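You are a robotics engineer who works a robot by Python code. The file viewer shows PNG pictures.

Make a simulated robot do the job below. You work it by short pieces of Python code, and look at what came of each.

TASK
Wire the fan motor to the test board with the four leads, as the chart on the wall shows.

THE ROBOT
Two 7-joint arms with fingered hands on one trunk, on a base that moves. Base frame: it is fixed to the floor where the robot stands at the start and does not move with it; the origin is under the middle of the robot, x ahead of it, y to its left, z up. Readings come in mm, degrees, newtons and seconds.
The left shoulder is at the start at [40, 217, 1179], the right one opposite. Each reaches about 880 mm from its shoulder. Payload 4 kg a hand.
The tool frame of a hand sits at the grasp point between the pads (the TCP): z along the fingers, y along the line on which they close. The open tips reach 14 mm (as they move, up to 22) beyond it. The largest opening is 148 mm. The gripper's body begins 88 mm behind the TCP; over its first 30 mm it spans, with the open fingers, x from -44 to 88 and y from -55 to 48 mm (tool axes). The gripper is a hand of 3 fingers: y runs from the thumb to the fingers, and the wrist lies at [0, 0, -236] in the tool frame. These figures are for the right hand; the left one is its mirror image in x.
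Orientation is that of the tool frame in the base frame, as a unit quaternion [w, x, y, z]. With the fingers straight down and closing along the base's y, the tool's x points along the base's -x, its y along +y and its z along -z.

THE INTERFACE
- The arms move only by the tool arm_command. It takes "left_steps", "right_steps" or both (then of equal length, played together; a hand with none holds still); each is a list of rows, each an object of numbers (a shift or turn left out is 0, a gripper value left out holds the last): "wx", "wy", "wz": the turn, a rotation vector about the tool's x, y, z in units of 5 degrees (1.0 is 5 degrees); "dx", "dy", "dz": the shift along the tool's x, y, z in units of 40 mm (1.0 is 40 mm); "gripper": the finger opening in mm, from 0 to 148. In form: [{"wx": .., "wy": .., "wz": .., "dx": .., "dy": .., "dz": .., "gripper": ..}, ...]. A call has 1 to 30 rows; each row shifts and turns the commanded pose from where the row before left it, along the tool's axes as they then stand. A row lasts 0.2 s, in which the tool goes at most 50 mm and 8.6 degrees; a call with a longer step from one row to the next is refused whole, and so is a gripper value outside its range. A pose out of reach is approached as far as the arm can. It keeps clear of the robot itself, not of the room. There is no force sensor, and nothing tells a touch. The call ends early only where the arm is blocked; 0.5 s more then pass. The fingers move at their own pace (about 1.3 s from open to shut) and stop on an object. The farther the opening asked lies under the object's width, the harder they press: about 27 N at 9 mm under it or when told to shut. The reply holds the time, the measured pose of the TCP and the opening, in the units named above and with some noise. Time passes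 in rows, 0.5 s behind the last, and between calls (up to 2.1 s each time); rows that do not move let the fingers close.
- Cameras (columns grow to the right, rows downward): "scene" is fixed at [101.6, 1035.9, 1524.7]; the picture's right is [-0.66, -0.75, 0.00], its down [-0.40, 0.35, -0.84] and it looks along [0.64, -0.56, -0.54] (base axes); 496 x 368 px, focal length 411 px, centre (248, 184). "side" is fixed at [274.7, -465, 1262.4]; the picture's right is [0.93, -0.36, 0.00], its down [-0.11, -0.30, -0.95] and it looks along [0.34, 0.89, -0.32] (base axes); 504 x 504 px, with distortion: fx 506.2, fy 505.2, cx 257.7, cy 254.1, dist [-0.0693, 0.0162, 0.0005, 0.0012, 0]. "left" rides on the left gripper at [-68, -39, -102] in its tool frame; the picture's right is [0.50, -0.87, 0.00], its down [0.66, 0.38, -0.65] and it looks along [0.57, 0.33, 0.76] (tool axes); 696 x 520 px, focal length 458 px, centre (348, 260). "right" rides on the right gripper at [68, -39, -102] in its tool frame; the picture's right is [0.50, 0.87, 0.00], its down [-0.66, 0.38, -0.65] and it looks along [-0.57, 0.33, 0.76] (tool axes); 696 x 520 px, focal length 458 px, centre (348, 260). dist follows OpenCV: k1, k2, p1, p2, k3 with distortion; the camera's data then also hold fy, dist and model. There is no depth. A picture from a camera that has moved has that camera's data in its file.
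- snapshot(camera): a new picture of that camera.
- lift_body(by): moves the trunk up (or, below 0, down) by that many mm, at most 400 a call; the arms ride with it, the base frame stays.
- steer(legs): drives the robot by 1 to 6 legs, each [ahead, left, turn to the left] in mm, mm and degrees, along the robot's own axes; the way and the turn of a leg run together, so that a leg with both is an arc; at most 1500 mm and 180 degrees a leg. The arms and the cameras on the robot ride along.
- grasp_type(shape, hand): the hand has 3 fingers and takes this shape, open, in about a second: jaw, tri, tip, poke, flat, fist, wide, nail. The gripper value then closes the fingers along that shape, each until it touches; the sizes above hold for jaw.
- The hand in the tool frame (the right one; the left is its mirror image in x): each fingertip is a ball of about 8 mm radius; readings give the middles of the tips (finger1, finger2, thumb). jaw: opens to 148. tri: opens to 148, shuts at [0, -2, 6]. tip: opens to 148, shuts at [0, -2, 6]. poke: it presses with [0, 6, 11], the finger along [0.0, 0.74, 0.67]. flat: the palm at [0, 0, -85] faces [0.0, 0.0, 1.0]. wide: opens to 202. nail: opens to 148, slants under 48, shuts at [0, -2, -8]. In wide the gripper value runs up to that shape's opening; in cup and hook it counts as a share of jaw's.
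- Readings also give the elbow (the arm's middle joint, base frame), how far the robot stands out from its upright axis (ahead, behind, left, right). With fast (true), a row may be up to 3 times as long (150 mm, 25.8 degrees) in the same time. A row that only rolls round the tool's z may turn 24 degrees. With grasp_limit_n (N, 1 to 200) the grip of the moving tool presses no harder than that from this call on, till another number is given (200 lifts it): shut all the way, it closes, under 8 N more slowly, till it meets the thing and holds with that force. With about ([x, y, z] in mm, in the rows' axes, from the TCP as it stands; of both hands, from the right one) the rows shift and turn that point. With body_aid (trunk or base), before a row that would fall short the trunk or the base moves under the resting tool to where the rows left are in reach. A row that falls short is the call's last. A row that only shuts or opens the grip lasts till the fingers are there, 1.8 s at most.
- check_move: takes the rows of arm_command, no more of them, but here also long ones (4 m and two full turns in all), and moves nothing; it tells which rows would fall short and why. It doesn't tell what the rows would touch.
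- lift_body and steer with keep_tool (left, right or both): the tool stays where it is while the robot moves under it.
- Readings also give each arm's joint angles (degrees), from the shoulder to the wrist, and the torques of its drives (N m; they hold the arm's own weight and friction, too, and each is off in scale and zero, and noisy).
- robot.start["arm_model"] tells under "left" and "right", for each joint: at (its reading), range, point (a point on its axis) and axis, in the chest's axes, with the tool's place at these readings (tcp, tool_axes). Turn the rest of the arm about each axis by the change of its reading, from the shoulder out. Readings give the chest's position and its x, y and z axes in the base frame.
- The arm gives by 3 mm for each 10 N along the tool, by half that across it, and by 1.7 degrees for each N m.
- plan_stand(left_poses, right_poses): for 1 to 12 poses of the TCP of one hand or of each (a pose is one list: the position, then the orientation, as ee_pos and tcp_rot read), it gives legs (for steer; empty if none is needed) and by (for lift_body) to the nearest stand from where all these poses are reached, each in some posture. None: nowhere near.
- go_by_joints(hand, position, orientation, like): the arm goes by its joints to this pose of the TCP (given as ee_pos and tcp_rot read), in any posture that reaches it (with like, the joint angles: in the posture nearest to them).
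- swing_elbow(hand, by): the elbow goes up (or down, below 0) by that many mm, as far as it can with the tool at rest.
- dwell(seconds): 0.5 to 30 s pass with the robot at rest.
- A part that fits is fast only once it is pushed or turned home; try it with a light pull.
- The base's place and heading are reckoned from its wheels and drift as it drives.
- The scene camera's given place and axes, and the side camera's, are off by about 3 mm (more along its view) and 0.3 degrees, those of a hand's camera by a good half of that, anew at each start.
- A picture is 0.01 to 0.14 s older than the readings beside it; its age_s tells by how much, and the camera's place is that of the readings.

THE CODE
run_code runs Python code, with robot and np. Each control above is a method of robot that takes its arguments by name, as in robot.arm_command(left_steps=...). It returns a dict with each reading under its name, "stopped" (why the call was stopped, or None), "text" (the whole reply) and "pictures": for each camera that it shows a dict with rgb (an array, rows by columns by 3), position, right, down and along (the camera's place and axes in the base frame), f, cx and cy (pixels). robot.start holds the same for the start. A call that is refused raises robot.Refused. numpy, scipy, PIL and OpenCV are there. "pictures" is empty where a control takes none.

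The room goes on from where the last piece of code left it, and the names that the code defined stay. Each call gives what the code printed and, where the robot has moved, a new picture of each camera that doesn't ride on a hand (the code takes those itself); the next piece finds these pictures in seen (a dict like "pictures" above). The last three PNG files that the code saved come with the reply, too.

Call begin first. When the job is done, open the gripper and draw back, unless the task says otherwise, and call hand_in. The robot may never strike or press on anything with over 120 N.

Request:
begin()

```text
The code runs in /workdir/runs/start0.
time_s: 0.0
left_ee_pos: [317.2, 432.5, 1185.8]
left_tcp_rot: [0.001, 0.0, 1.0, -0.002]
left_opening: 147.9
left_shape: jaw
left_fingertips: [[-71.6, 40.9, 6.0], [71.5, 40.5, 6.0], [0.2, -82.0, 6.1]]
left_joint angles: [4.7, 121.6, 14.8, 110.2, -93.0, 117.3, -104.5]
left_joint torques: [5.47, 13.5, 6.11, -4.12, 0.06, -0.18, -0.1]
left_elbow: [54.4, 526.7, 1378.9]
right_ee_pos: [446.5, 83.2, 1190.0]
right_tcp_rot: [0.0, 0.001, 1.0, 0.0]
right_opening: 148.0
right_shape: jaw
right_fingertips: [[71.6, 40.3, 5.7], [-70.9, 41.8, 5.9], [0.4, -82.1, 5.4]]
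right_joint angles: [113.8, -2.2, -76.5, 72.3, -122.8, 138.3, 117.9]
right_joint torques: [14.69, 0.95, 5.41, -1.0, -0.14, -0.01, -0.09]
right_elbow: [371.8, -175.2, 1333.9]
trunk travel left (down, up): [-350.0, 156.0]
robot x, y, heading: [0.1, -1.4, 0.0]
stands out: [528.0, 276.0, 606.0, 276.0]
chest position: [4.6, 2.8, 1178.2]
chest axes: [[1.0, 0.0, -0.0035], [0.0, 1.0, -0.0022], [0.0035, 0.0022, 1.0]]
at 0 s; pictures: scene, side
```

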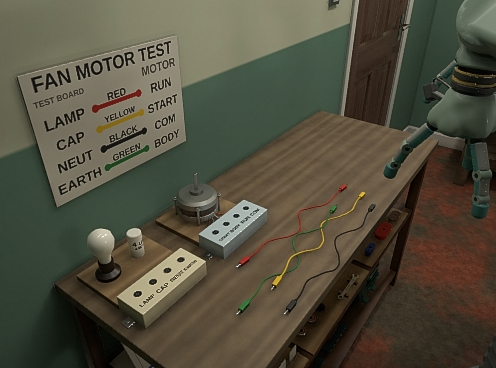

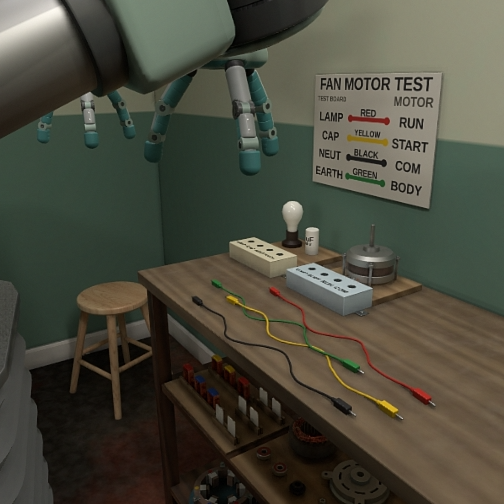

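```python
import cv2, json
from PIL import Image
print(robot.start.keys())
for k,v in robot.start.items():
    if k not in ('pictures','text'): print(k, v)
P={}
for c in ['left','right','scene','side']:
    r=robot.snapshot(camera=c)
    p=r['pictures'][c]; P[c]=p
    print(c,{k:v for k,v in p.items() if k!='rgb'})
def save(p,name,s=1,box=None):
    im=p['rgb'] if isinstance(p,dict) else p
    im=np.asarray(im).astype(np.uint8)
    if box: im=im[box[1]:box[3],box[0]:box[2]]
    if s!=1: im=cv2.resize(im,None,fx=s,fy=s,interpolation=cv2.INTER_CUBIC)
    Image.fromarray(im).save(name)
save(P['left'],'l.png');save(P['right'],'r.png');save(P['scene'],'sc.png',3)
```

```text
dict_keys(['stopped', 'text', 'time_s', 'left_ee_pos', 'left_tcp_rot', 'left_opening', 'left_shape', 'left_fingertips', 'left_joint angles', 'left_joint torques', 'left_elbow', 'right_ee_pos', 'right_tcp_rot', 'right_opening', 'right_shape', 'right_fingertips', 'right_joint angles', 'right_joint torques', 'right_elbow', 'trunk travel left (down, up)', 'robot x, y, heading', 'stands out', 'chest position', 'chest axes', 'pictures', 'arm_model'])
stopped None
time_s 0.0
left_ee_pos [317.2, 432.5, 1185.8]
left_tcp_rot [0.001, 0.0, 1.0, -0.002]
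left_opening 147.9
left_shape jaw
left_fingertips [[-71.6, 40.9, 6.0], [71.5, 40.5, 6.0], [0.2, -82.0, 6.1]]
left_joint angles [4.7, 121.6, 14.8, 110.2, -93.0, 117.3, -104.5]
left_joint torques [5.47, 13.5, 6.11, -4.12, 0.06, -0.18, -0.1]
left_elbow [54.4, 526.7, 1378.9]
right_ee_pos [446.5, 83.2, 1190.0]
right_tcp_rot [0.0, 0.001, 1.0, 0.0]
right_opening 148.0
right_shape jaw
right_fingertips [[71.6, 40.3, 5.7], [-70.9, 41.8, 5.9], [0.4, -82.1, 5.4]]
right_joint angles [113.8, -2.2, -76.5, 72.3, -122.8, 138.3, 117.9]
right_joint torques [14.69, 0.95, 5.41, -1.0, -0.14, -0.01, -0.09]
right_elbow [371.8, -175.2, 1333.9]
trunk travel left (down, up) [-350.0, 156.0]
robot x, y, heading [0.1, -1.4, 0.0]
stands out [528.0, 276.0, 606.0, 276.0]
chest position [4.6, 2.8, 1178.2]
chest axes [[1.0, 0.0, -0.0035], [0.0, 1.0, -0.0022], [0.0035, 0.0022, 1.0]]
arm_model {'left': {'at': [4.72, 121.55, 14.81, 110.21, -92.97, 117.34, -104.5], 'range': [[-66.0, 170.0], [-23.0, 147.0], [-147.0, 147.0], [2.0, 144.0], [-164.0, 164.0], [-164.0, 164.0], [-172.0, 172.0]], 'point': [[35.8, 143.8, 1.3], [35.8, 213.9, 1.4], [30.9, 307.2, 58.8], [47.8, 520.7, 201.5], [136.5, 506.0, 228.4], [306.9, 426.6, 247.4], [307.3, 426.7, 192.4]], 'axis': [[0.0, -1.0, -0.0022], [0.9963, -0.0002, 0.0859], [0.0449, -0.851, -0.5232], [0.3255, 0.5076, -0.7977], [-0.9019, 0.4201, -0.1006], [-0.22, 0.8379, 0.4996], [-0.0077, -0.0013, 1.0]], 'slides': [False, False, False, False, False, False, False], 'tcp': [308.7, 426.9, 11.7], 'tool_axes': [[-1.0, 0.0007, -0.0077], [0.0007, 1.0, 0.0013], [0.0077, 0.0013, -1.0]]}, 'right': {'at': [113.83, -2.18, -76.51, 72.33, -122.83, 138.28, 117.86], 'range': [[-66.0, 170.0], [-23.0, 147.0], [-147.0, 147.0], [2.0, 144.0], [-164.0, 164.0], [-164.0, 164.0], [-172.0, 172.0]], 'point':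 [[35.8, -149.0, 0.6], [35.8, -219.2, 0.5], [135.8, -215.1, 45.1], [365.3, -176.4, 155.2], [406.3, -101.0, 192.9], [435.5, 76.0, 252.3], [435.8, 76.2, 197.3]], 'axis': [[0.0, -1.0, -0.0022], [0.4073, 0.002, -0.9133], [0.9126, 0.0372, 0.4071], [-0.3879, -0.2351, 0.8912], [0.1542, 0.9367, 0.3143], [-0.402, 0.7676, -0.4992], [0.0055, 0.0042, -1.0]], 'slides': [False, False, False, False, False, False, False], 'tcp': [436.8, 77.0, 16.6], 'tool_axes': [[-1.0, 0.0, -0.0055], [0.0, 1.0, 0.0042], [0.0055, 0.0042, -1.0]]}}
left {'position': array([ 384.1,  394. , 1287.3]), 'right': array([-0.4996, -0.8663,  0.0009]), 'down': array([-0.6564,  0.3793,  0.6522]), 'along': array([-0.5653,  0.3252, -0.758 ]), 'f': 457.9, 'cx': 348.0, 'cy': 260.0, 'age_s': 0.117}
right {'position': array([ 378.4,   42.7, 1293. ]), 'right': array([-5.005e-01,  8.657e-01, -6.000e-04]), 'down': array([0.6563, 0.3798, 0.6519]), 'along': array([ 0.5647,  0.3259, -0.7583]), 'f': 457.9, 'cx': 348.0, 'cy': 260.0, 'age_s': 0.109}
scene {'position': array([ 101.6, 1035.9, 1524.7]), 'right': array([-0.6583, -0.7528,  0.    ]), 'down': array([-0.403 ,  0.3524, -0.8447]), 'along': array([ 0.6358, -0.556 , -0.5353]), 'f': 411.1, 'cx': 248.0, 'cy': 184.0, 'age_s': 0.085}
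side {'position': array([ 274.7, -465. , 1262.4]), 'right': array([ 0.9346, -0.3557,  0.    ]), 'down': array([-0.1129, -0.2967, -0.9483]), 'along': array([ 0.3373,  0.8863, -0.3174]), 'f': 506.2, 'cx': 257.7, 'cy': 254.1, 'fy': 505.2, 'dist': array([-0.0693,  0.0162,  0.0005,  0.0012,  0.    ]), 'model': 'radial', 'age_s': 0.121}
at 0 s; pictures: l.png, r.png, sc.png
```

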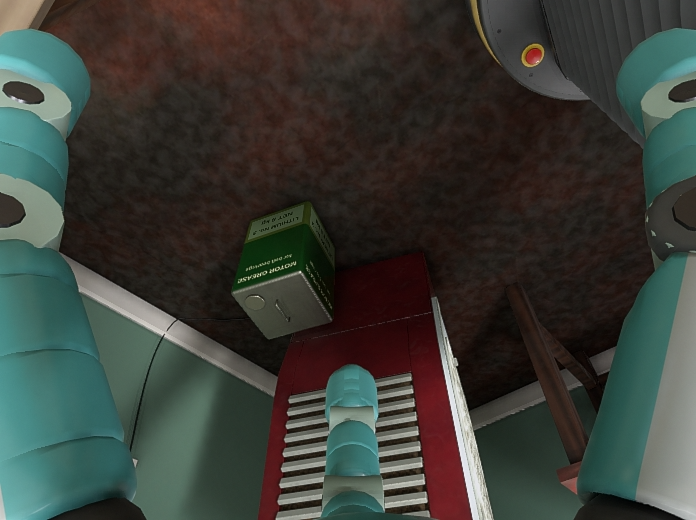

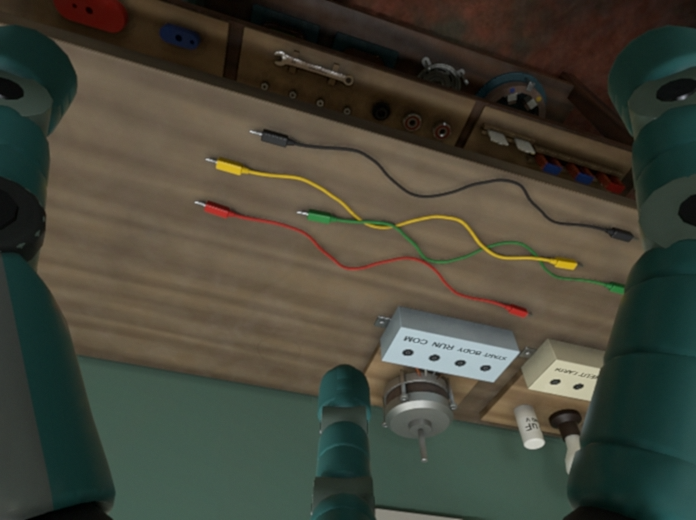

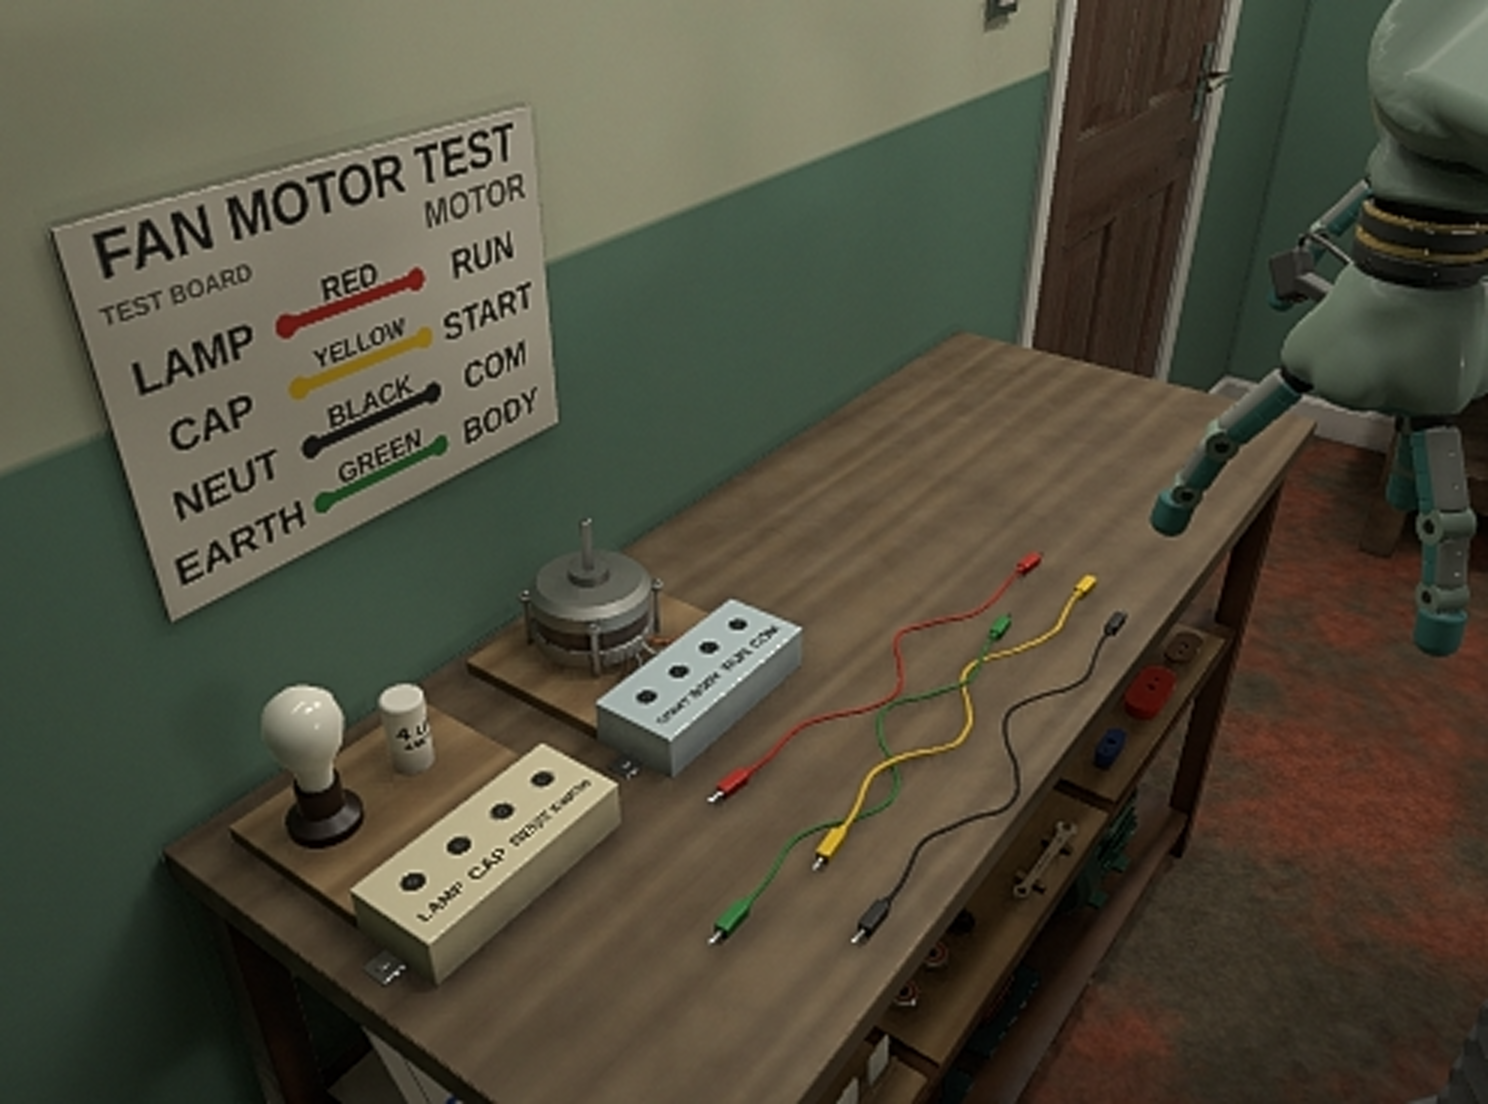

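```python
from scipy.spatial.transform import Rotation as Rot
np.set_printoptions(precision=2,suppress=True,linewidth=160)
def ray(p,uv):
    u,v=uv
    if 'dist' in p:
        K=np.array([[p['f'],0,p['cx']],[0,p['fy'],p['cy']],[0,0,1.]])
        x,y=cv2.undistortPoints(np.array([[[u,v]]],float),K,np.array(p['dist']))[0,0]
    else:
        x=(u-p['cx'])/p['f'];y=(v-p['cy'])/p['f']
    d=x*np.array(p['right'])+y*np.array(p['down'])+np.array(p['along'])
    return np.array(p['position'],float),d/np.linalg.norm(d)
def proj(p,X):
    d=np.array(X,float)-p['position']
    x=d@p['right']/(d@p['along']);y=d@p['down']/(d@p['along'])
    if 'dist' in p:
        k1,k2,p1,p2,k3=p['dist'];r2=x*x+y*y;k=1+k1*r2+k2*r2*r2
        x,y=x*k+2*p1*x*y+p2*(r2+2*x*x),y*k+p1*(r2+2*y*y)+2*p2*x*y
        return np.array([p['cx']+p['f']*x,p['cy']+p['fy']*y])
    return np.array([p['cx']+p['f']*x,p['cy']+p['f']*y])
def tri(obs):
    A=np.zeros((3,3));b=np.zeros(3);L=[]
    for p,uv in obs:
        o,d=ray(p,uv);M=np.eye(3)-np.outer(d,d);A+=M;b+=M@o;L.append((o,M))
    X=np.linalg.solve(A,b)
    return X,np.array([np.linalg.norm(M@(X-o)) for o,M in L])
def onz(p,uv,z):
    o,d=ray(p,uv);return o+d*(z-o[2])/d[2]
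sc=lambda u,v:((u+.5)/3-.5,(v+.5)/3-.5)
pts={'redR':(sc(1029,563),(423,397),(216,209)),'yelR':(sc(1086,586),(389,408),(229,167)),'blkR':(sc(1116,623),(343,406),(275,138)),'grnR':(sc(1001,627),(352,365),(319,217)),
'redL':(sc(733,781),(275,292),(517,310)),'yelL':(sc(831,842),(233,300),(566,264)),'blkL':(sc(873,917),(198,301),(621,235)),
'COM':(sc(738,624),(342,285),(407,352)),'START':(sc(646,696),(312,269),(485,368))}
for k,(a,b,c) in pts.items():
    print(k,*tri([(P['scene'],a),(P['side'],b),(P['right'],c)]),*tri([(P['scene'],a),(P['right'],c)]))
save(P['side'],'sd.png',4,(130,190,470,440))
```

```text
redR [748.57  64.01 804.1 ] [5.83 2.81 3.49] [749.7   62.46 800.71] [4.4 4.4]
yelR [680.81  57.06 806.05] [6.75 3.14 4.14] [681.85  55.22 802.12] [5.14 5.14]
blkR [621.12  89.16 804.31] [5.77 2.9  3.37] [621.63  87.74 800.92] [4.28 4.28]
grnR [692.05 183.23 806.48] [6.47 3.52 3.44] [692.44 182.23 803.18] [4.7 4.7]
redL [696.47 530.95 805.54] [3.46 2.39 2.48] [697.24 530.48 803.18] [2.53 2.53]
yelL [590.25 520.26 807.53] [3.35 1.41 2.15] [590.12 520.13 806.49] [2.69 2.69]
blkL [517.55 548.12 804.45] [3.65 1.75 2.6 ] [517.6  547.81 802.88] [2.96 2.96]
COM [816.75 415.39 848.98] [ 4.16 11.1  12.75] [829.01 410.95 840.58] [3.66 3.66]
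START [797.57 544.2  844.17] [4.37 2.75 3.53] [799.15 543.61 841.4 ] [3.44 3.44]
at 0 s; pictures: sd.png
```

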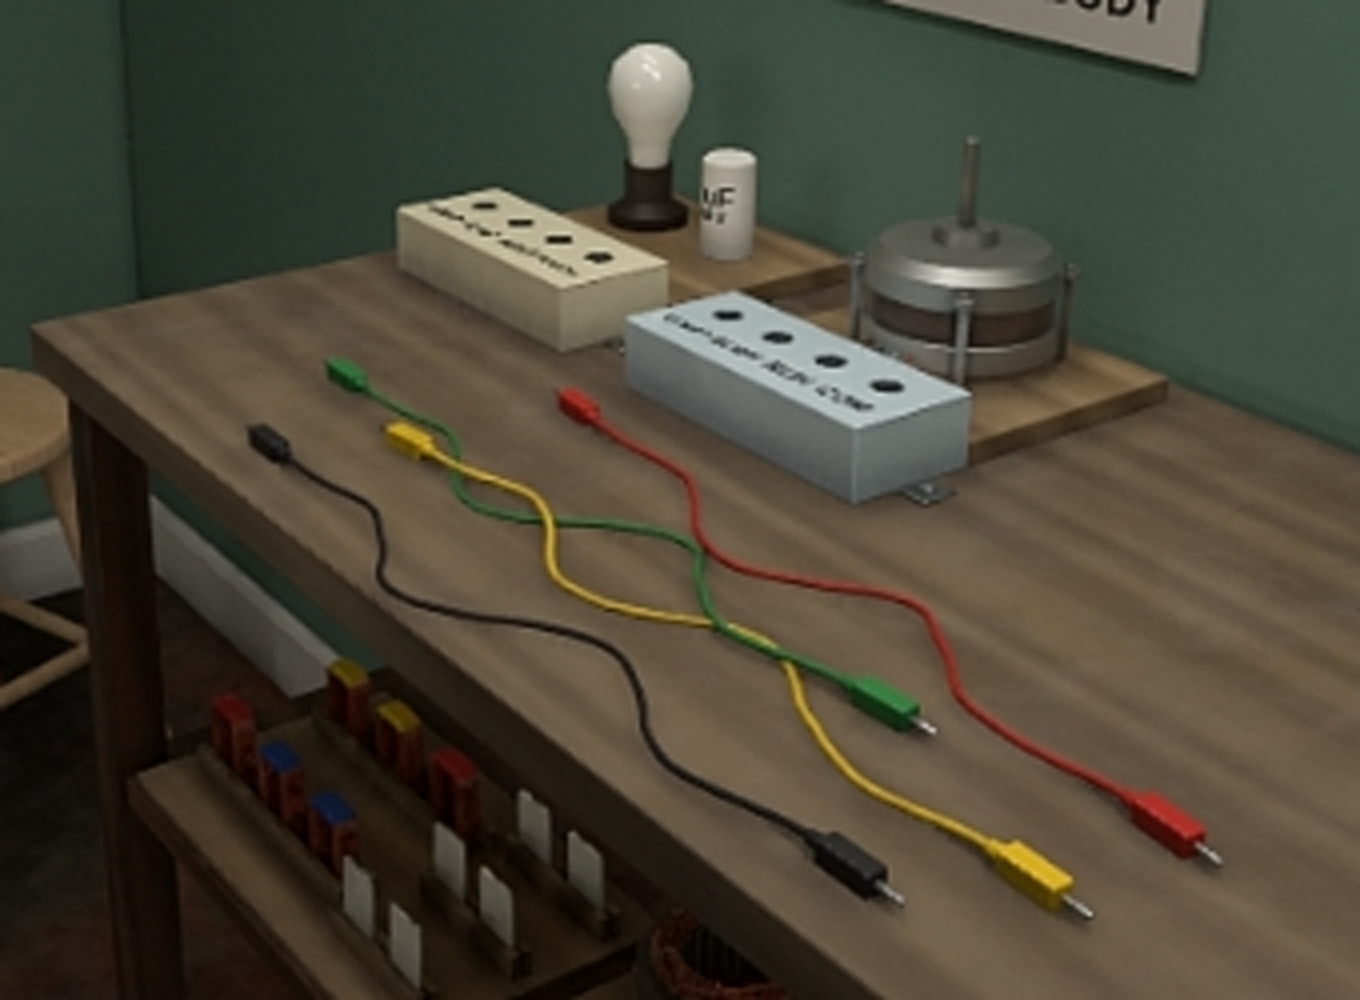

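```python
sd=lambda u,v:((u+.5)/4-.5+130,(v+.5)/4-.5+190)
S,D=P['scene'],P['side']
for k,a,b in [('LAMP',(412,881),(484,205)),('CAP',(458,845),(521,222)),('NEUT',(501,811),(559,239)),('EARTH',(542,778),(598,257)),
 ('START',(646,696),(728,315)),('BODY',(678,671),(777,337)),('RUN',(709,647),(830,361)),('COM',(738,624),(886,386)),
 ('b1 front-left top',(429,944),(398,208)),('b1 front-right top',(617,783),(561,288)),('b1 fr bottom',(620,822),(561,348)),('b1 back-left',(352,887),(497,187)),
 ('b2 fl',(670,741),(626,315)),('b2 fr',(802,624),(856,428)),('b2 br',(731,599),(970,393)),('shaft',(586,520),(972,139)),('bulb',(302,725),(650,86)),('cap',(401,696),(729,157))]:
    print(k,*tri([(S,sc(*a)),(D,sd(*b))]))
for k,a in [('back-left',(165,850)),('back right',(960,335)),('front right',(1312,420)),('front',(810,1095)),('left',(600,1100))]:
    print(k,onz(S,sc(*a),797))
print(onz(D,sd(32,328),797),onz(D,sd(940,995),797))
```

```text
LAMP [734.68 804.36 847.51] [2.67 2.67]
CAP [745.33 760.67 846.52] [2.93 2.93]
NEUT [755.46 717.12 846.25] [3.07 3.07]
EARTH [764.99 672.99 846.58] [2.68 2.68]
START [794.6  546.41 845.65] [3.27 3.27]
BODY [804.33 503.06 845.5 ] [3.44 3.44]
RUN [814.18 458.78 845.26] [3.64 3.64]
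COM [824.08 414.82 845.3 ] [3.71 3.71]
b1 front-left top [677.3  822.79 846.15] [3.02 3.02]
b1 front-right top [722.03 630.42 844.92] [2.46 2.46]
b1 fr bottom [721.76 631.05 804.11] [3.53 3.53]
b1 back-left [757.49 839.84 848.26] [2.82 2.82]
b2 fl [736.2  566.6  845.47] [4.53 4.53]
b2 fr [781.33 371.13 845.98] [2.16 2.16]
b2 br [862.   391.16 844.24] [4.15 4.15]
shaft [929.6  506.84 949.92] [4.61 4.61]
bulb [864.71 815.15 918.34] [3.42 3.42]
cap [884.65 727.19 887.02] [3.14 3.14]
back-left [937.28 920.54 797.  ]
back right [1218.21 -377.17  797.  ]
front right [ 718.57 -504.17  797.  ]
front [441.96 682.05 797.  ]
left [529.01 787.03 797.  ]
[421.6 811.  797. ] [620.1   24.02 797.  ]
at 0 s; pictures: none, as the robot has not moved
```

```python
th=np.radians(12.8);U=np.array([np.cos(th),np.sin(th),0]);V=np.array([-np.sin(th),np.cos(th),0]);Z=np.array([0,0,1.])
TB=np.stack([U,V,Z],1)
def W(u,v,z): return u*U+v*V+z*Z
def T(X): return np.array(X)@TB
b=W(220,300,0)
r=robot.steer(legs=[[float(b[0]),float(b[1]),0],[0,0,12.8]])
print(r['text'])
ST=r
```

```text
time_s: 4.1
left_ee_pos: [364.0, 842.3, 1186.0]
left_tcp_rot: [0.002, -0.111, 0.994, -0.001]
left_opening: 147.9
left_shape: jaw
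left_fingertips: [[-71.6, 40.9, 6.0], [71.5, 40.5, 6.0], [0.2, -82.0, 6.1]]
left_joint angles: [4.6, 121.6, 14.9, 110.1, -92.9, 117.3, -104.6]
left_joint torques: [6.1, 12.82, 5.6, -4.67, 0.02, -0.15, -0.14]
left_elbow: [83.5, 875.6, 1380.3]
right_ee_pos: [567.6, 528.7, 1189.3]
right_tcp_rot: [-0.001, -0.112, 0.994, 0.0]
right_opening: 148.0
right_shape: jaw
right_fingertips: [[71.6, 40.3, 5.7], [-70.9, 41.8, 5.9], [0.4, -82.1, 5.4]]
right_joint angles: [113.8, -2.2, -76.6, 72.3, -122.8, 138.3, 117.8]
right_joint torques: [14.42, 0.51, 5.27, -1.44, -0.12, 0.04, -0.12]
right_elbow: [550.5, 263.2, 1333.5]
trunk travel left (down, up): [-350.0, 156.0]
robot x, y, heading: [148.4, 352.0, 12.8]
stands out: [528.0, 276.0, 605.0, 276.0]
chest position: [154.3, 353.3, 1178.4]
chest axes: [[0.9748, 0.223, -0.0037], [-0.223, 0.9748, -0.0018], [0.0032, 0.0026, 1.0]]
at 4 s; pictures: scene, side
```

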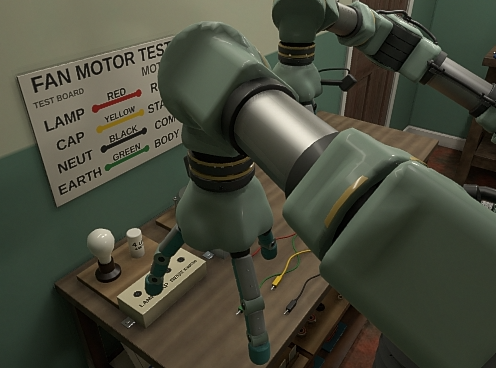

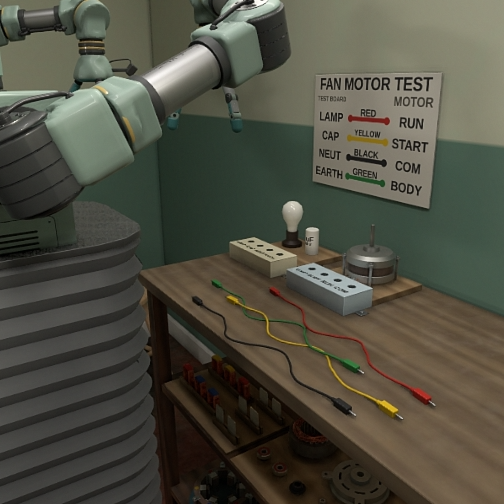

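```python
from scipy.optimize import least_squares
AM=robot.start['arm_model']
def q2R(q): return Rot.from_quat([q[1],q[2],q[3],q[0]]).as_matrix()
def R2q(R):
    q=Rot.from_matrix(R).as_quat(); return [float(q[3]),float(q[0]),float(q[1]),float(q[2])]
def upd(r):
    global ST
    if 'left_ee_pos' in r: ST=r
    return r
def pose(h,r=None):
    r=r or ST
    return np.array(r[h+'_ee_pos'],float),q2R(r[h+'_tcp_rot'])
def fk(h,q,dz=0):
    m=AM[h];R=np.eye(3);t=np.zeros(3);pts=[]
    for i in range(7):
        p=np.array(m['point'][i]);a=np.array(m['axis'][i]);a=a/np.linalg.norm(a)
        pts.append(R@p+t)
        Ri=Rot.from_rotvec(a*np.radians(q[i]-m['at'][i])).as_matrix()
        t=t+R@(p-Ri@p);R=R@Ri
    C=np.array(ST['chest axes']).T;c=np.array(ST['chest position'])+[0,0,dz]
    return C@(R@np.array(m['tcp'])+t)+c, C@R@np.array(m['tool_axes']).T, np.array(pts)@C.T+c
def ik(h,p,R,q0,dz=0,reg=0.02):
    rg=np.array(AM[h]['range']);q0=np.clip(np.array(q0,float),rg[:,0]+4,rg[:,1]-4)
    def f(q):
        a,B,_=fk(h,q,dz)
        return np.r_[a-p,Rot.from_matrix(B@R.T).as_rotvec()*300,(q-q0)*reg]
    s=least_squares(f,q0,bounds=(rg[:,0]+3,rg[:,1]-3))
    return s.x,np.linalg.norm(s.fun[:6])
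def mkR(x=None,y=None,z=None):
    n=lambda a:np.array(a,float)/np.linalg.norm(a)
    z=n(z)
    if x is not None:
        x=n(x-z*(np.dot(x,z)));y=np.cross(z,x)
    else:
        y=n(y-z*(np.dot(y,z)));x=np.cross(y,z)
    return np.stack([x,y,z],1)
for h in ['left','right']:
    a,B,pp=fk(h,ST[h+'_joint angles']);print(a,pose(h)[0],np.degrees(Rot.from_matrix(B@pose(h)[1].T).as_rotvec()),T(pp[3]))
rng=np.random.default_rng(0)
def sols(h,p,R,n=25,dz=0):
    rg=np.array(AM[h]['range']);out=[]
    for i in range(n):
        q0=rg[:,0]+(rg[:,1]-rg[:,0])*(0.2+0.6*rng.random(7))
        q,e=ik(h,p,R,q0,dz)
        if e<1: out.append(q)
    return out
for name,p,R in [('pick',W(744,-104,810),mkR(x=V,z=-Z)),('ins',W(895,266,870),mkR(x=Z,z=W(1,.4,-.3)))]:
    print(name)
    for q in sols('right',p,R,14):
        pp=fk('right',q)[2];print(q.round(),T(pp[3]).round(),T(pp[5]).round())
```

```text
[ 360.59  838.28 1188.49] [ 364.   842.3 1186. ] [ 0.08 -0.01  0.02] [ 276.89  831.27 1379.06]
[ 563.02  525.69 1192.63] [ 567.6  528.7 1189.3] [ 0.07 -0.13  0.04] [ 594.95  134.91 1332.34]
pick
[ 102.   47. -141.   80.  125.  -60.   39.] [ 527. -163. 1212.] [ 744. -104. 1046.]
[ 103.    3.  144.   80. -110.  -49.  -48.] [ 625.   57. 1240.] [ 744. -104. 1046.]
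[ 88. -10. 114.  80. -70. -78. -48.] [ 629.  125. 1156.] [ 744. -104. 1046.]
[  48.   48.  -42.   80. -161.  122.  157.] [ 473. -166. 1021.] [ 744. -104. 1046.]
[  61.  -10.   67.   80.  -14. -125.  -18.] [ 589.  126. 1012.] [ 744. -104. 1046.]
[  53.   51.  -53.   80.  104. -113.   58.] [ 474. -178. 1045.] [ 744. -104. 1046.]
[  61.   54.  -67.   80.  106. -104.   56.] [ 479. -187. 1073.] [ 744. -104. 1046.]
[ 95.  -6. 126.  80.  59.  66.  93.] [ 631.  104. 1193.] [ 744. -104. 1046.]
[  51.   50.  -48.   80. -155.  117.  161.] [ 474. -173. 1035.] [ 744. -104. 1046.]
[102.   1. 141.  80.  48.  52. 103.] [ 627.   67. 1233.] [ 744. -104. 1046.]
ins
[ 21. -20.   8.  92.  34. -54.  62.] [414. 212. 867.] [684. 182. 933.]
[  58.   28.  -88.   92.   -5.  -50. -166.] [ 552.  -54. 1003.] [684. 182. 933.]
[ 27.  10. -31.  92.  16. -43. 119.] [450.  44. 866.] [684. 182. 933.]
[ 50.  27. -75.  92. 152.  47. -25.] [530. -49. 969.] [684. 182. 933.]
[ 21. -20.   8.  92.  34. -54.  62.] [414. 212. 867.] [684. 182. 933.]
[ 20. -11.  -3.  92.  31. -50.  76.] [417. 165. 854.] [684. 182. 933.]
[ 29.  14. -38.  92.  12. -42. 129.] [462.  21. 878.] [684. 182. 933.]
[ 20.  -9.  -5.  92.  29. -49.  80.] [419. 152. 852.] [684. 182. 933.]
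at 4 s; pictures: none, as the robot has not moved
```

```python
CMD={h:pose(h) for h in ['left','right']}
def rows_to(p0,R0,p1,R1,step=40,rstep=7,n=None,ease=False):
    rv=Rot.from_matrix(R0.T@R1).as_rotvec()
    if n is None: n=max(1,int(np.ceil(max(np.linalg.norm(p1-p0)/step,np.degrees(np.linalg.norm(rv))/rstep))))
    rows=[];R=R0
    for i in range(n):
        d=R.T@((p1-p0)/n)/40;w=np.degrees(rv/n)/5
        rows.append(dict(dx=float(d[0]),dy=float(d[1]),dz=float(d[2]),wx=float(w[0]),wy=float(w[1]),wz=float(w[2])))
        R=R@Rot.from_rotvec(rv/n).as_matrix()
    return rows
def rep(h):
    p,R=pose(h);e=T(p-CMD[h][0]);er=np.degrees(Rot.from_matrix(R@CMD[h][1].T).as_rotvec())
    print(h,'t',ST['time_s'],'T',T(p).round(1),'err',e.round(1),T(er).round(1),'open',ST[h+'_opening'],'q',np.round(ST[h+'_joint angles']).astype(int),'elb',T(ST[h+'_elbow']).round(),'stop',ST['stopped'])
def move(h,p=None,R=None,g=None,step=40,rstep=7,quiet=False,**kw):
    p0,R0=CMD[h]
    p=p0 if p is None else np.array(p,float);R=R0 if R is None else R
    rows=rows_to(p0,R0,p,R,step,rstep)
    if g is not None: rows[0]['gripper']=float(g)
    ok=True
    for i in range(0,len(rows),30):
        r=upd(robot.arm_command(**{h+'_steps':rows[i:i+30]},**kw))
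        if r['stopped']: ok=False;print('STOPPED',r['stopped']);break
    CMD[h]=(p,R)
    if not quiet or not ok: rep(h)
    if not ok: CMD[h]=pose(h)
    return ok
def grip(h,g,lim=None):
    kw={} if lim is None else {'grasp_limit_n':lim}
    upd(robot.arm_command(**{h+'_steps':[{'gripper':float(g)}]},**kw));print(h,'open',ST[h+'_opening'],ST[h+'_fingertips'])
def chk(h,p,R):
    r=robot.check_move(**{h+'_steps':rows_to(*CMD[h],np.array(p,float),R,n=12)});print(r['text'])
def snap(c):
    r=robot.snapshot(camera=c);p=r['pictures'][c];upd(r)
    p['st']={k:v for k,v in ST.items() if k not in('pictures','text')}
    return p
r=robot.snapshot(camera='right');print(r.keys())
a0=snap('right')
chk('right',W(700,330,1020),CMD['right'][1])
move('right',W(700,330,1020))
a1=snap('right')
save(a0,'a.png',2);save(a1,'b.png',2)
```

```text
dict_keys(['stopped', 'text', 'taken', 'pictures'])
every row is in reach
right fingertips at the last pose, as now bent (base frame): [[530.0, 500.0, 1017.0], [668.0, 532.0, 1017.0], [626.0, 396.0, 1017.0]]
right t 6.4 T [ 698.5  332.5 1022.5] err [-1.5  2.5  2.5] [-0.1  0.   0. ] open 148.0 q [  94    9  -80   91 -130  125  128] elb [ 632.   62. 1208.] stop None
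at 6 s; pictures: scene, side, a.png, b.png
```

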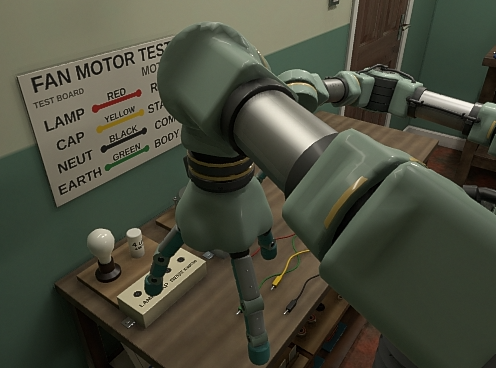

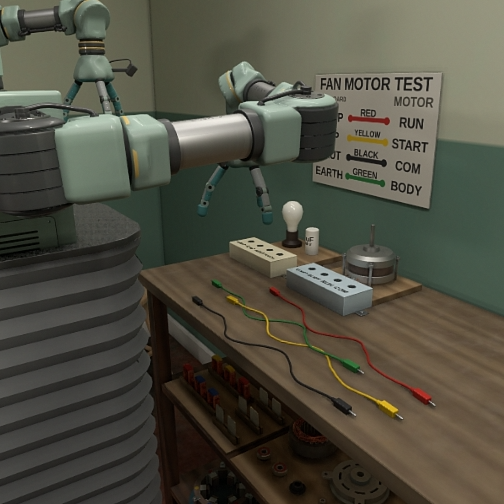

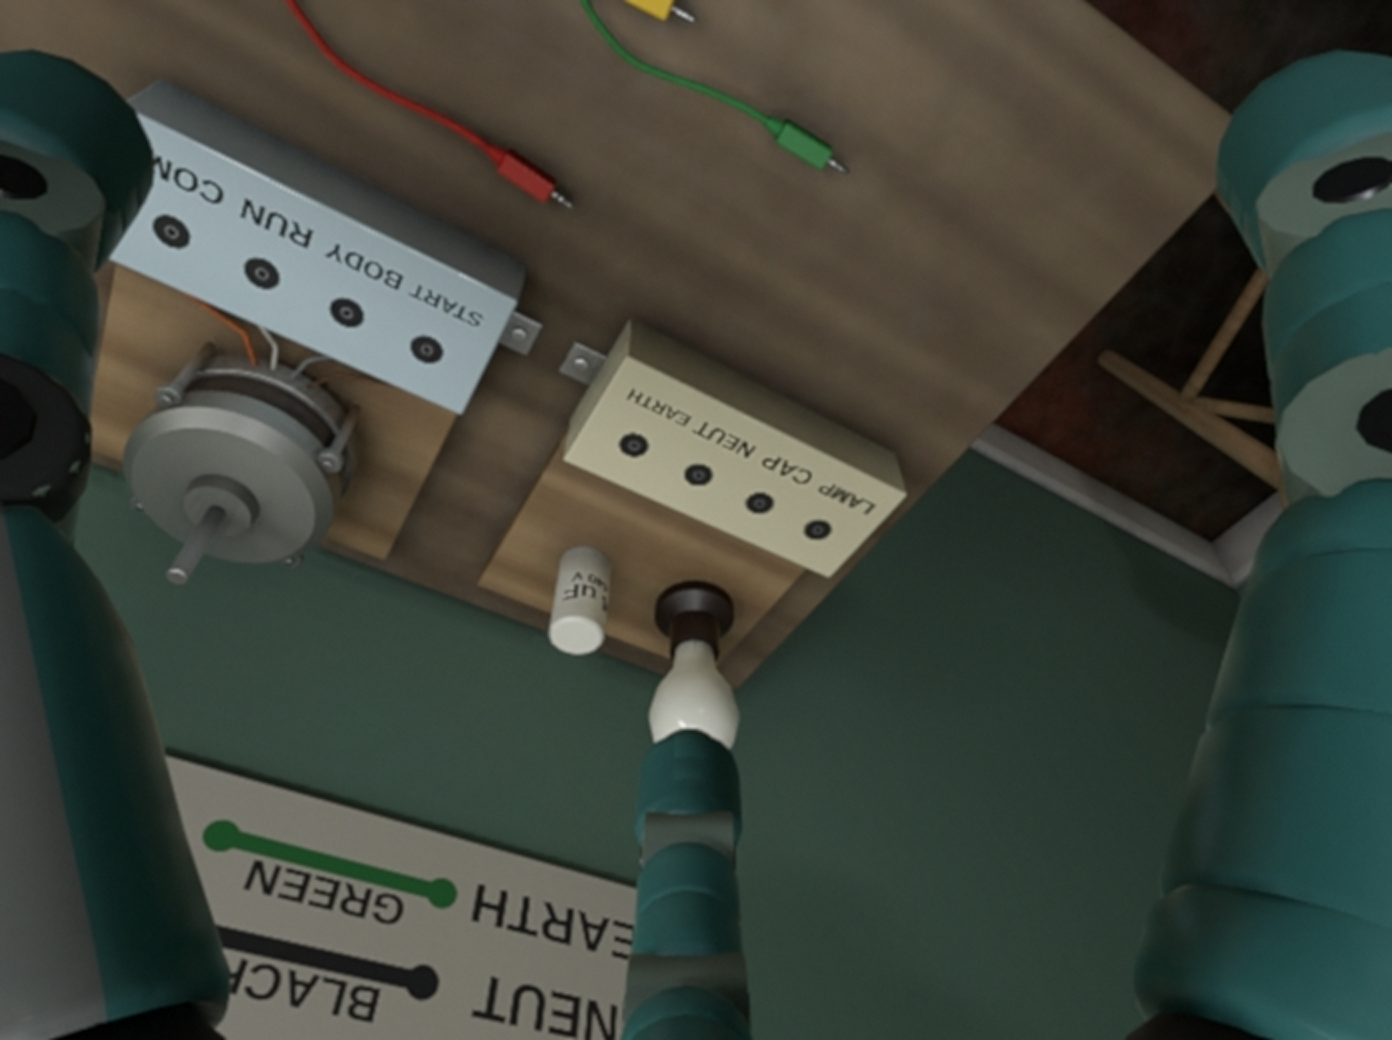

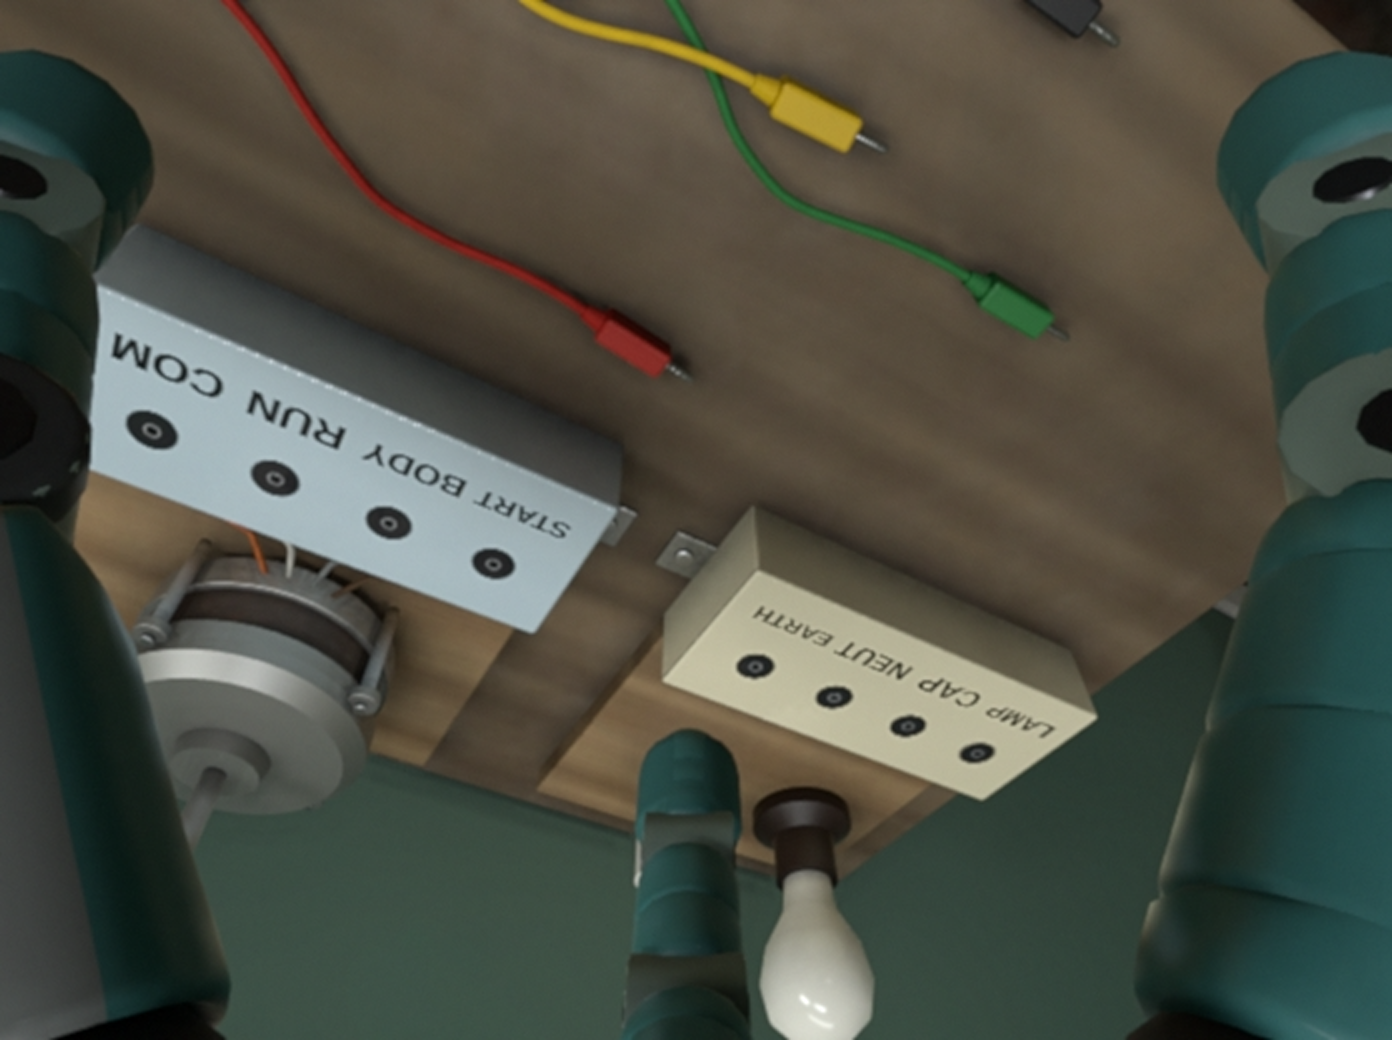

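```python
ims=[]
for sh in ['jaw','tip','tri','nail']:
    upd(robot.grasp_type(shape=sh,hand='right'))
    print(sh)
    for g in [48,30,16,0]:
        grip('right',g)
        if g==16:
            p=snap('right');ims.append(p['rgb'])
            if sh=='nail': pn=snap('side')
rep('right');print(ST['chest position'],ST['chest axes'],ST['trunk travel left (down, up)'])
save(np.vstack([np.hstack(ims[:2]),np.hstack(ims[2:])]),'a.png')
save(pn,'b.png',6,(180,110,310,240))
```

```text
jaw
right open 44.1 [[20.4, 11.0, 3.4], [-20.2, 9.9, 3.7], [0.1, -28.1, 3.7]]
right open 28.9 [[18.4, 11.3, 5.9], [-19.2, 10.6, 6.0], [-0.8, -22.4, 6.7]]
right open 16.3 [[11.2, 6.0, 4.1], [-11.4, 5.6, 5.6], [0.7, -14.1, 5.0]]
right open 0.0 [[5.5, 2.3, 5.8], [-5.2, 2.7, 6.1], [0.6, -6.2, 6.7]]
tip
right open 43.7 [[19.9, 12.4, 3.8], [-19.8, 12.1, 2.9], [0.2, -28.5, 3.8]]
right open 30.5 [[20.0, 10.2, 6.2], [-19.7, 12.0, 4.5], [0.3, -23.0, 5.8]]
right open 15.9 [[7.3, 3.9, 3.4], [-9.3, 4.8, 2.3], [-0.9, -11.3, 3.0]]
right open 0.0 [[5.6, 2.3, 7.0], [-4.0, 2.3, 6.1], [-0.2, -4.4, 5.0]]
tri
right open 43.7 [[19.3, 11.1, 3.7], [-20.0, 12.3, 3.5], [-0.3, -28.2, 3.9]]
right open 30.2 [[18.5, 10.7, 4.1], [-19.2, 11.1, 6.3], [-0.3, -23.4, 4.7]]
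right open 16.1 [[12.0, 7.3, 5.0], [-12.3, 6.9, 4.7], [0.0, -14.7, 5.4]]
right open 0.0 [[5.9, 2.1, 6.2], [-5.0, 3.6, 4.8], [-0.2, -6.2, 5.1]]
nail
right open 48.1 [[26.8, 15.2, -7.9], [-25.7, 15.5, -8.9], [0.4, -32.1, -6.1]]
right open 28.3 [[18.4, 11.1, -8.5], [-18.6, 11.0, -9.1], [0.3, -22.7, -7.8]]
right open 15.3 [[11.9, 7.0, -8.8], [-11.8, 6.8, -9.1], [-0.6, -14.9, -8.3]]
right open 0.0 [[5.6, 3.8, -7.8], [-5.1, 2.9, -7.4], [-0.3, -5.8, -9.0]]
right t 35.6 T [ 698.2  332.3 1022.4] err [-1.8  2.3  2.4] [-0.1  0.   0. ] open 0.0 q [  94    9  -80   91 -130  125  128] elb [ 630.   63. 1207.] stop None
[154.4, 353.3, 1178.4] [[0.9748, 0.223, -0.0037], [-0.223, 0.9748, -0.0019], [0.0032, 0.0027, 1.0]] [-350.0, 156.0]
at 36 s; pictures: scene, side, a.png, b.png
```

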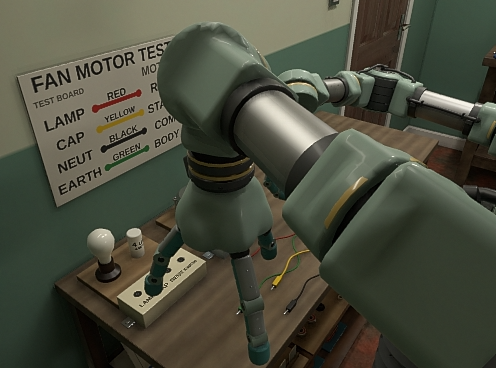

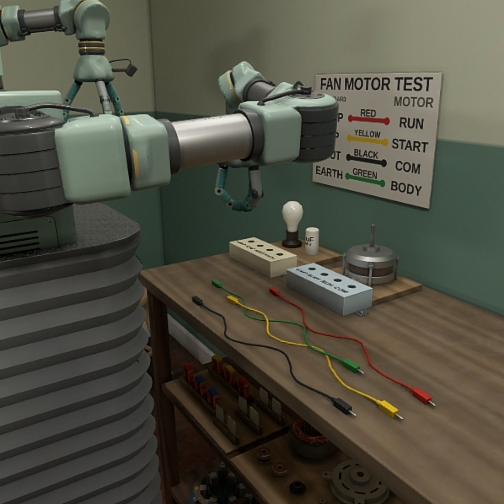

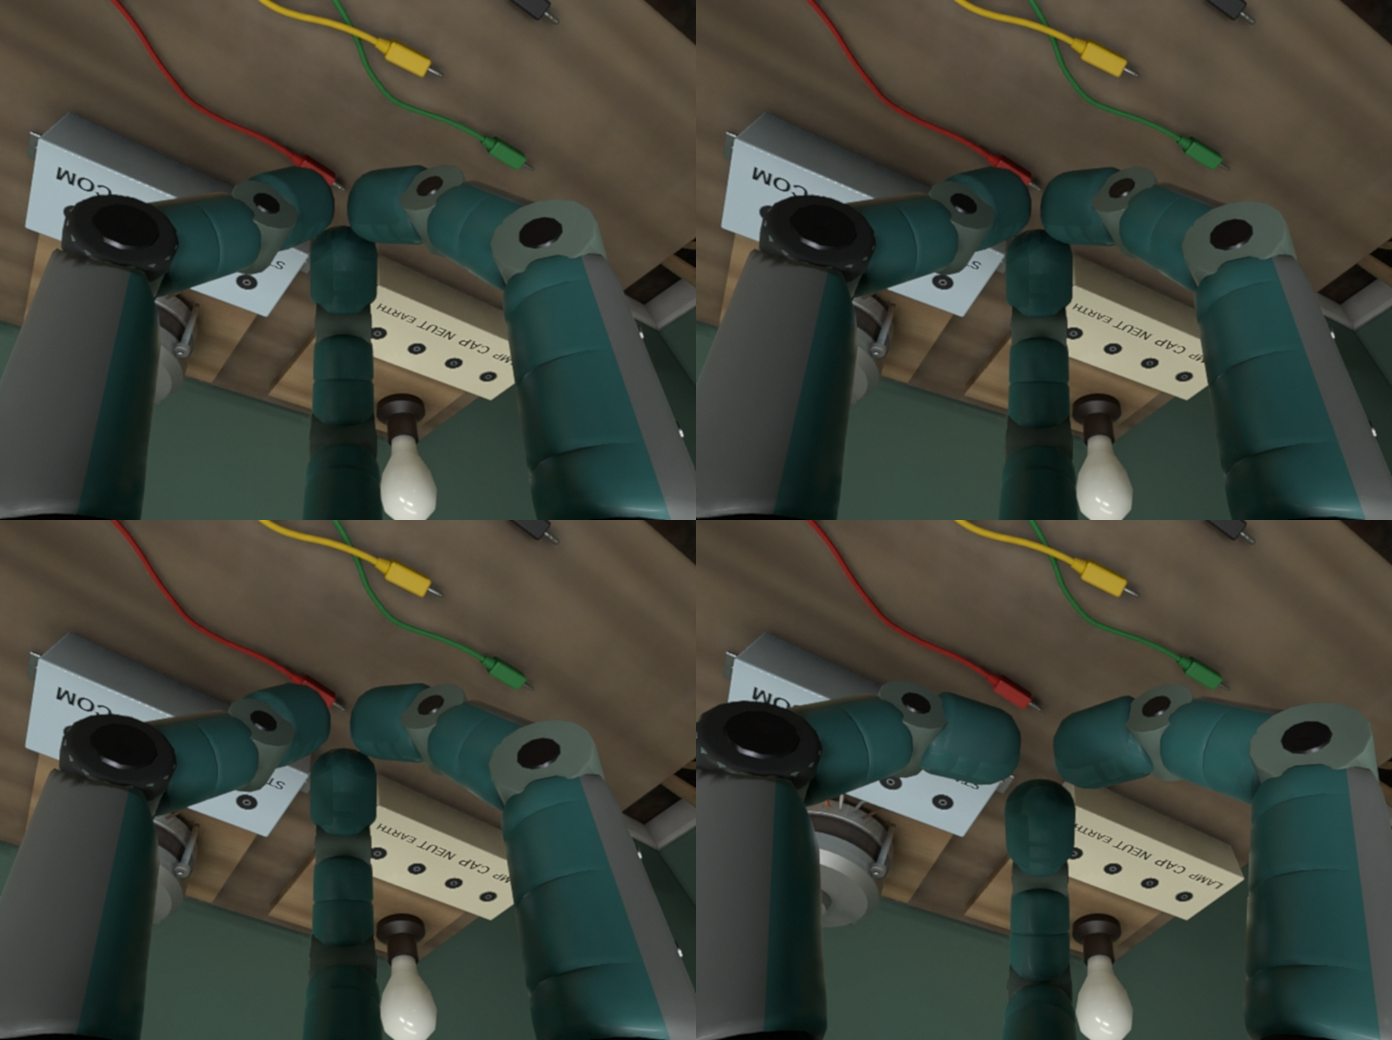

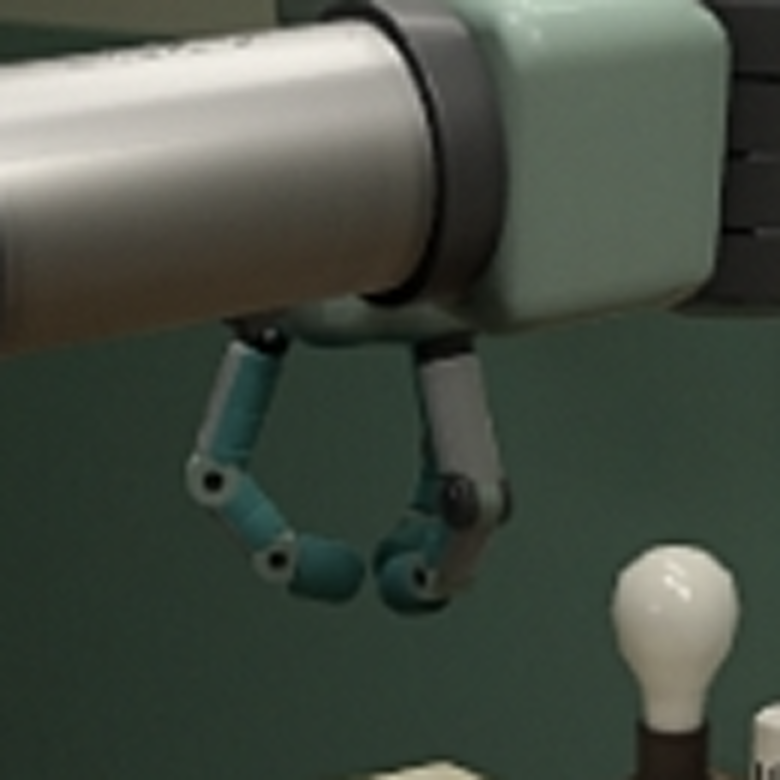

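```python
upd(robot.grasp_type(shape='jaw',hand='right'));grip('right',148)
h2=lambda u,v:((u+.5)/2-.5,(v+.5)/2-.5)
names=['COM','RUN','BODY','START','EARTH','NEUT','CAP','LAMP']
A0=[(171,231),(261,273),(346,312),(426,349),(633,444),(698,474),(759,503),(817,529)]
A1=[(151,430),(275,478),(388,522),(492,563),(755,666),(833,697),(907,726),(977,752)]
SOCK={}
for n,a,b in zip(names,A0,A1):
    X,e=tri([(a0,h2(*a)),(a1,h2(*b))]);SOCK[n]=X;print(n,T(X),e)
for n,a,b in [('redtip',(571,205),(691,378)),('grntip',(848,171),(1068,336)),('yeltip',(693,19),(886,149))]:
    X,e=tri([(a0,h2(*a)),(a1,h2(*b))]);print(n,T(X),e)
save(a1,'a.png',10,(360,25,460,90))
for name,p,R in [('pick',W(797,363,810),mkR(x=V,z=-Z)),('ins',W(895,576,870),mkR(x=-Z,z=W(1,-.4,-.3)))]:
    print(name)
    for q in sols('left',p,R,12):
        pp=fk('left',q)[2];print(q.round(),T(pp[3]).round(),T(pp[5]).round())
```

```text
right open 147.1 [[70.5, 41.0, 5.8], [-71.9, 41.2, 5.6], [0.3, -81.6, 5.5]]
COM [903.76 216.38 844.85] [0.19 0.19]
RUN [905.13 261.22 843.48] [0.04 0.04]
BODY [905.47 306.31 843.2 ] [0.02 0.02]
START [905.99 351.46 842.97] [0.03 0.03]
EARTH [904.37 481.33 845.59] [0.29 0.29]
NEUT [905.52 526.97 844.64] [0.04 0.04]
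CAP [906.27 572.55 844.41] [0.3 0.3]
LAMP [905.37 617.02 844.91] [0.58 0.58]
redtip [806.13 390.38 805.07] [0.45 0.45]
grntip [716.41 510.51 802.75] [0.67 0.67]
yeltip [693.94 402.37 806.71] [0.62 0.62]
pick
[  46.  -20.    2.   67.   44. -149.   68.] [533. 401. 963.] [ 797.  363. 1046.]
[  46.  -20.    2.   67.   44. -149.   68.] [533. 401. 963.] [ 797.  363. 1046.]
[  65.   10.  -68.   67.  100. -116.   89.] [ 600.  561. 1037.] [ 797.  363. 1046.]
[  67.   11.  -73.   67.  102. -113.   89.] [ 604.  565. 1048.] [ 797.  363. 1046.]
[  46.  -20.    2.   67.   44. -149.   68.] [533. 401. 963.] [ 797.  363. 1046.]
[ 78.  12. -95.  67. 111. -94.  84.] [ 620.  571. 1103.] [ 797.  363. 1046.]
[  46.  -20.    2.   67.   44. -149.   68.] [533. 401. 963.] [ 797.  363. 1046.]
[  66.   10.  -69.   67.  100. -116.   89.] [ 601.  562. 1039.] [ 797.  363. 1046.]
[  69.   11.  -77.   67.  103. -109.   88.] [ 607.  568. 1058.] [ 797.  363. 1046.]
ins
[  23.   34.  -20.   89. -137.   31. -111.] [412. 718. 906.] [684. 660. 933.]
[  34.   46.  -47.   89. -161.   16.  -60.] [432. 774. 970.] [684. 660. 933.]
[ 32.  45. -42.  89.  36. -18. 117.] [427. 767. 958.] [684. 660. 933.]
[ 21.  22.  -3.  89.  65. -45.  71.] [412. 659. 872.] [684. 660. 933.]
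[  67.   53. -101.   89.  125.   27.   34.] [ 487.  797. 1077.] [684. 660. 933.]
[ 23.  32. -18.  89.  60. -32.  83.] [411. 712. 901.] [684. 660. 933.]
[ 21.  20.  -1.  89.  66. -48.  70.] [413. 650. 869.] [684. 660. 933.]
[  34.   46.  -47.   89. -161.   16.  -60.] [432. 774. 970.] [684. 660. 933.]
[  34.   46.  -47.   89. -161.   16.  -60.] [432. 774. 970.] [684. 660. 933.]
[ 35.  47. -49.  89.  24. -15. 131.] [433. 776. 973.] [684. 660. 933.]
[ 31.  44. -41.  89.  38. -18. 115.] [426. 765. 956.] [684. 660. 933.]
[  73.   51. -111.   89.  -43.  -31. -123.] [ 499.  793. 1096.] [684. 660. 933.]
at 37 s; pictures: scene, side, a.png
```

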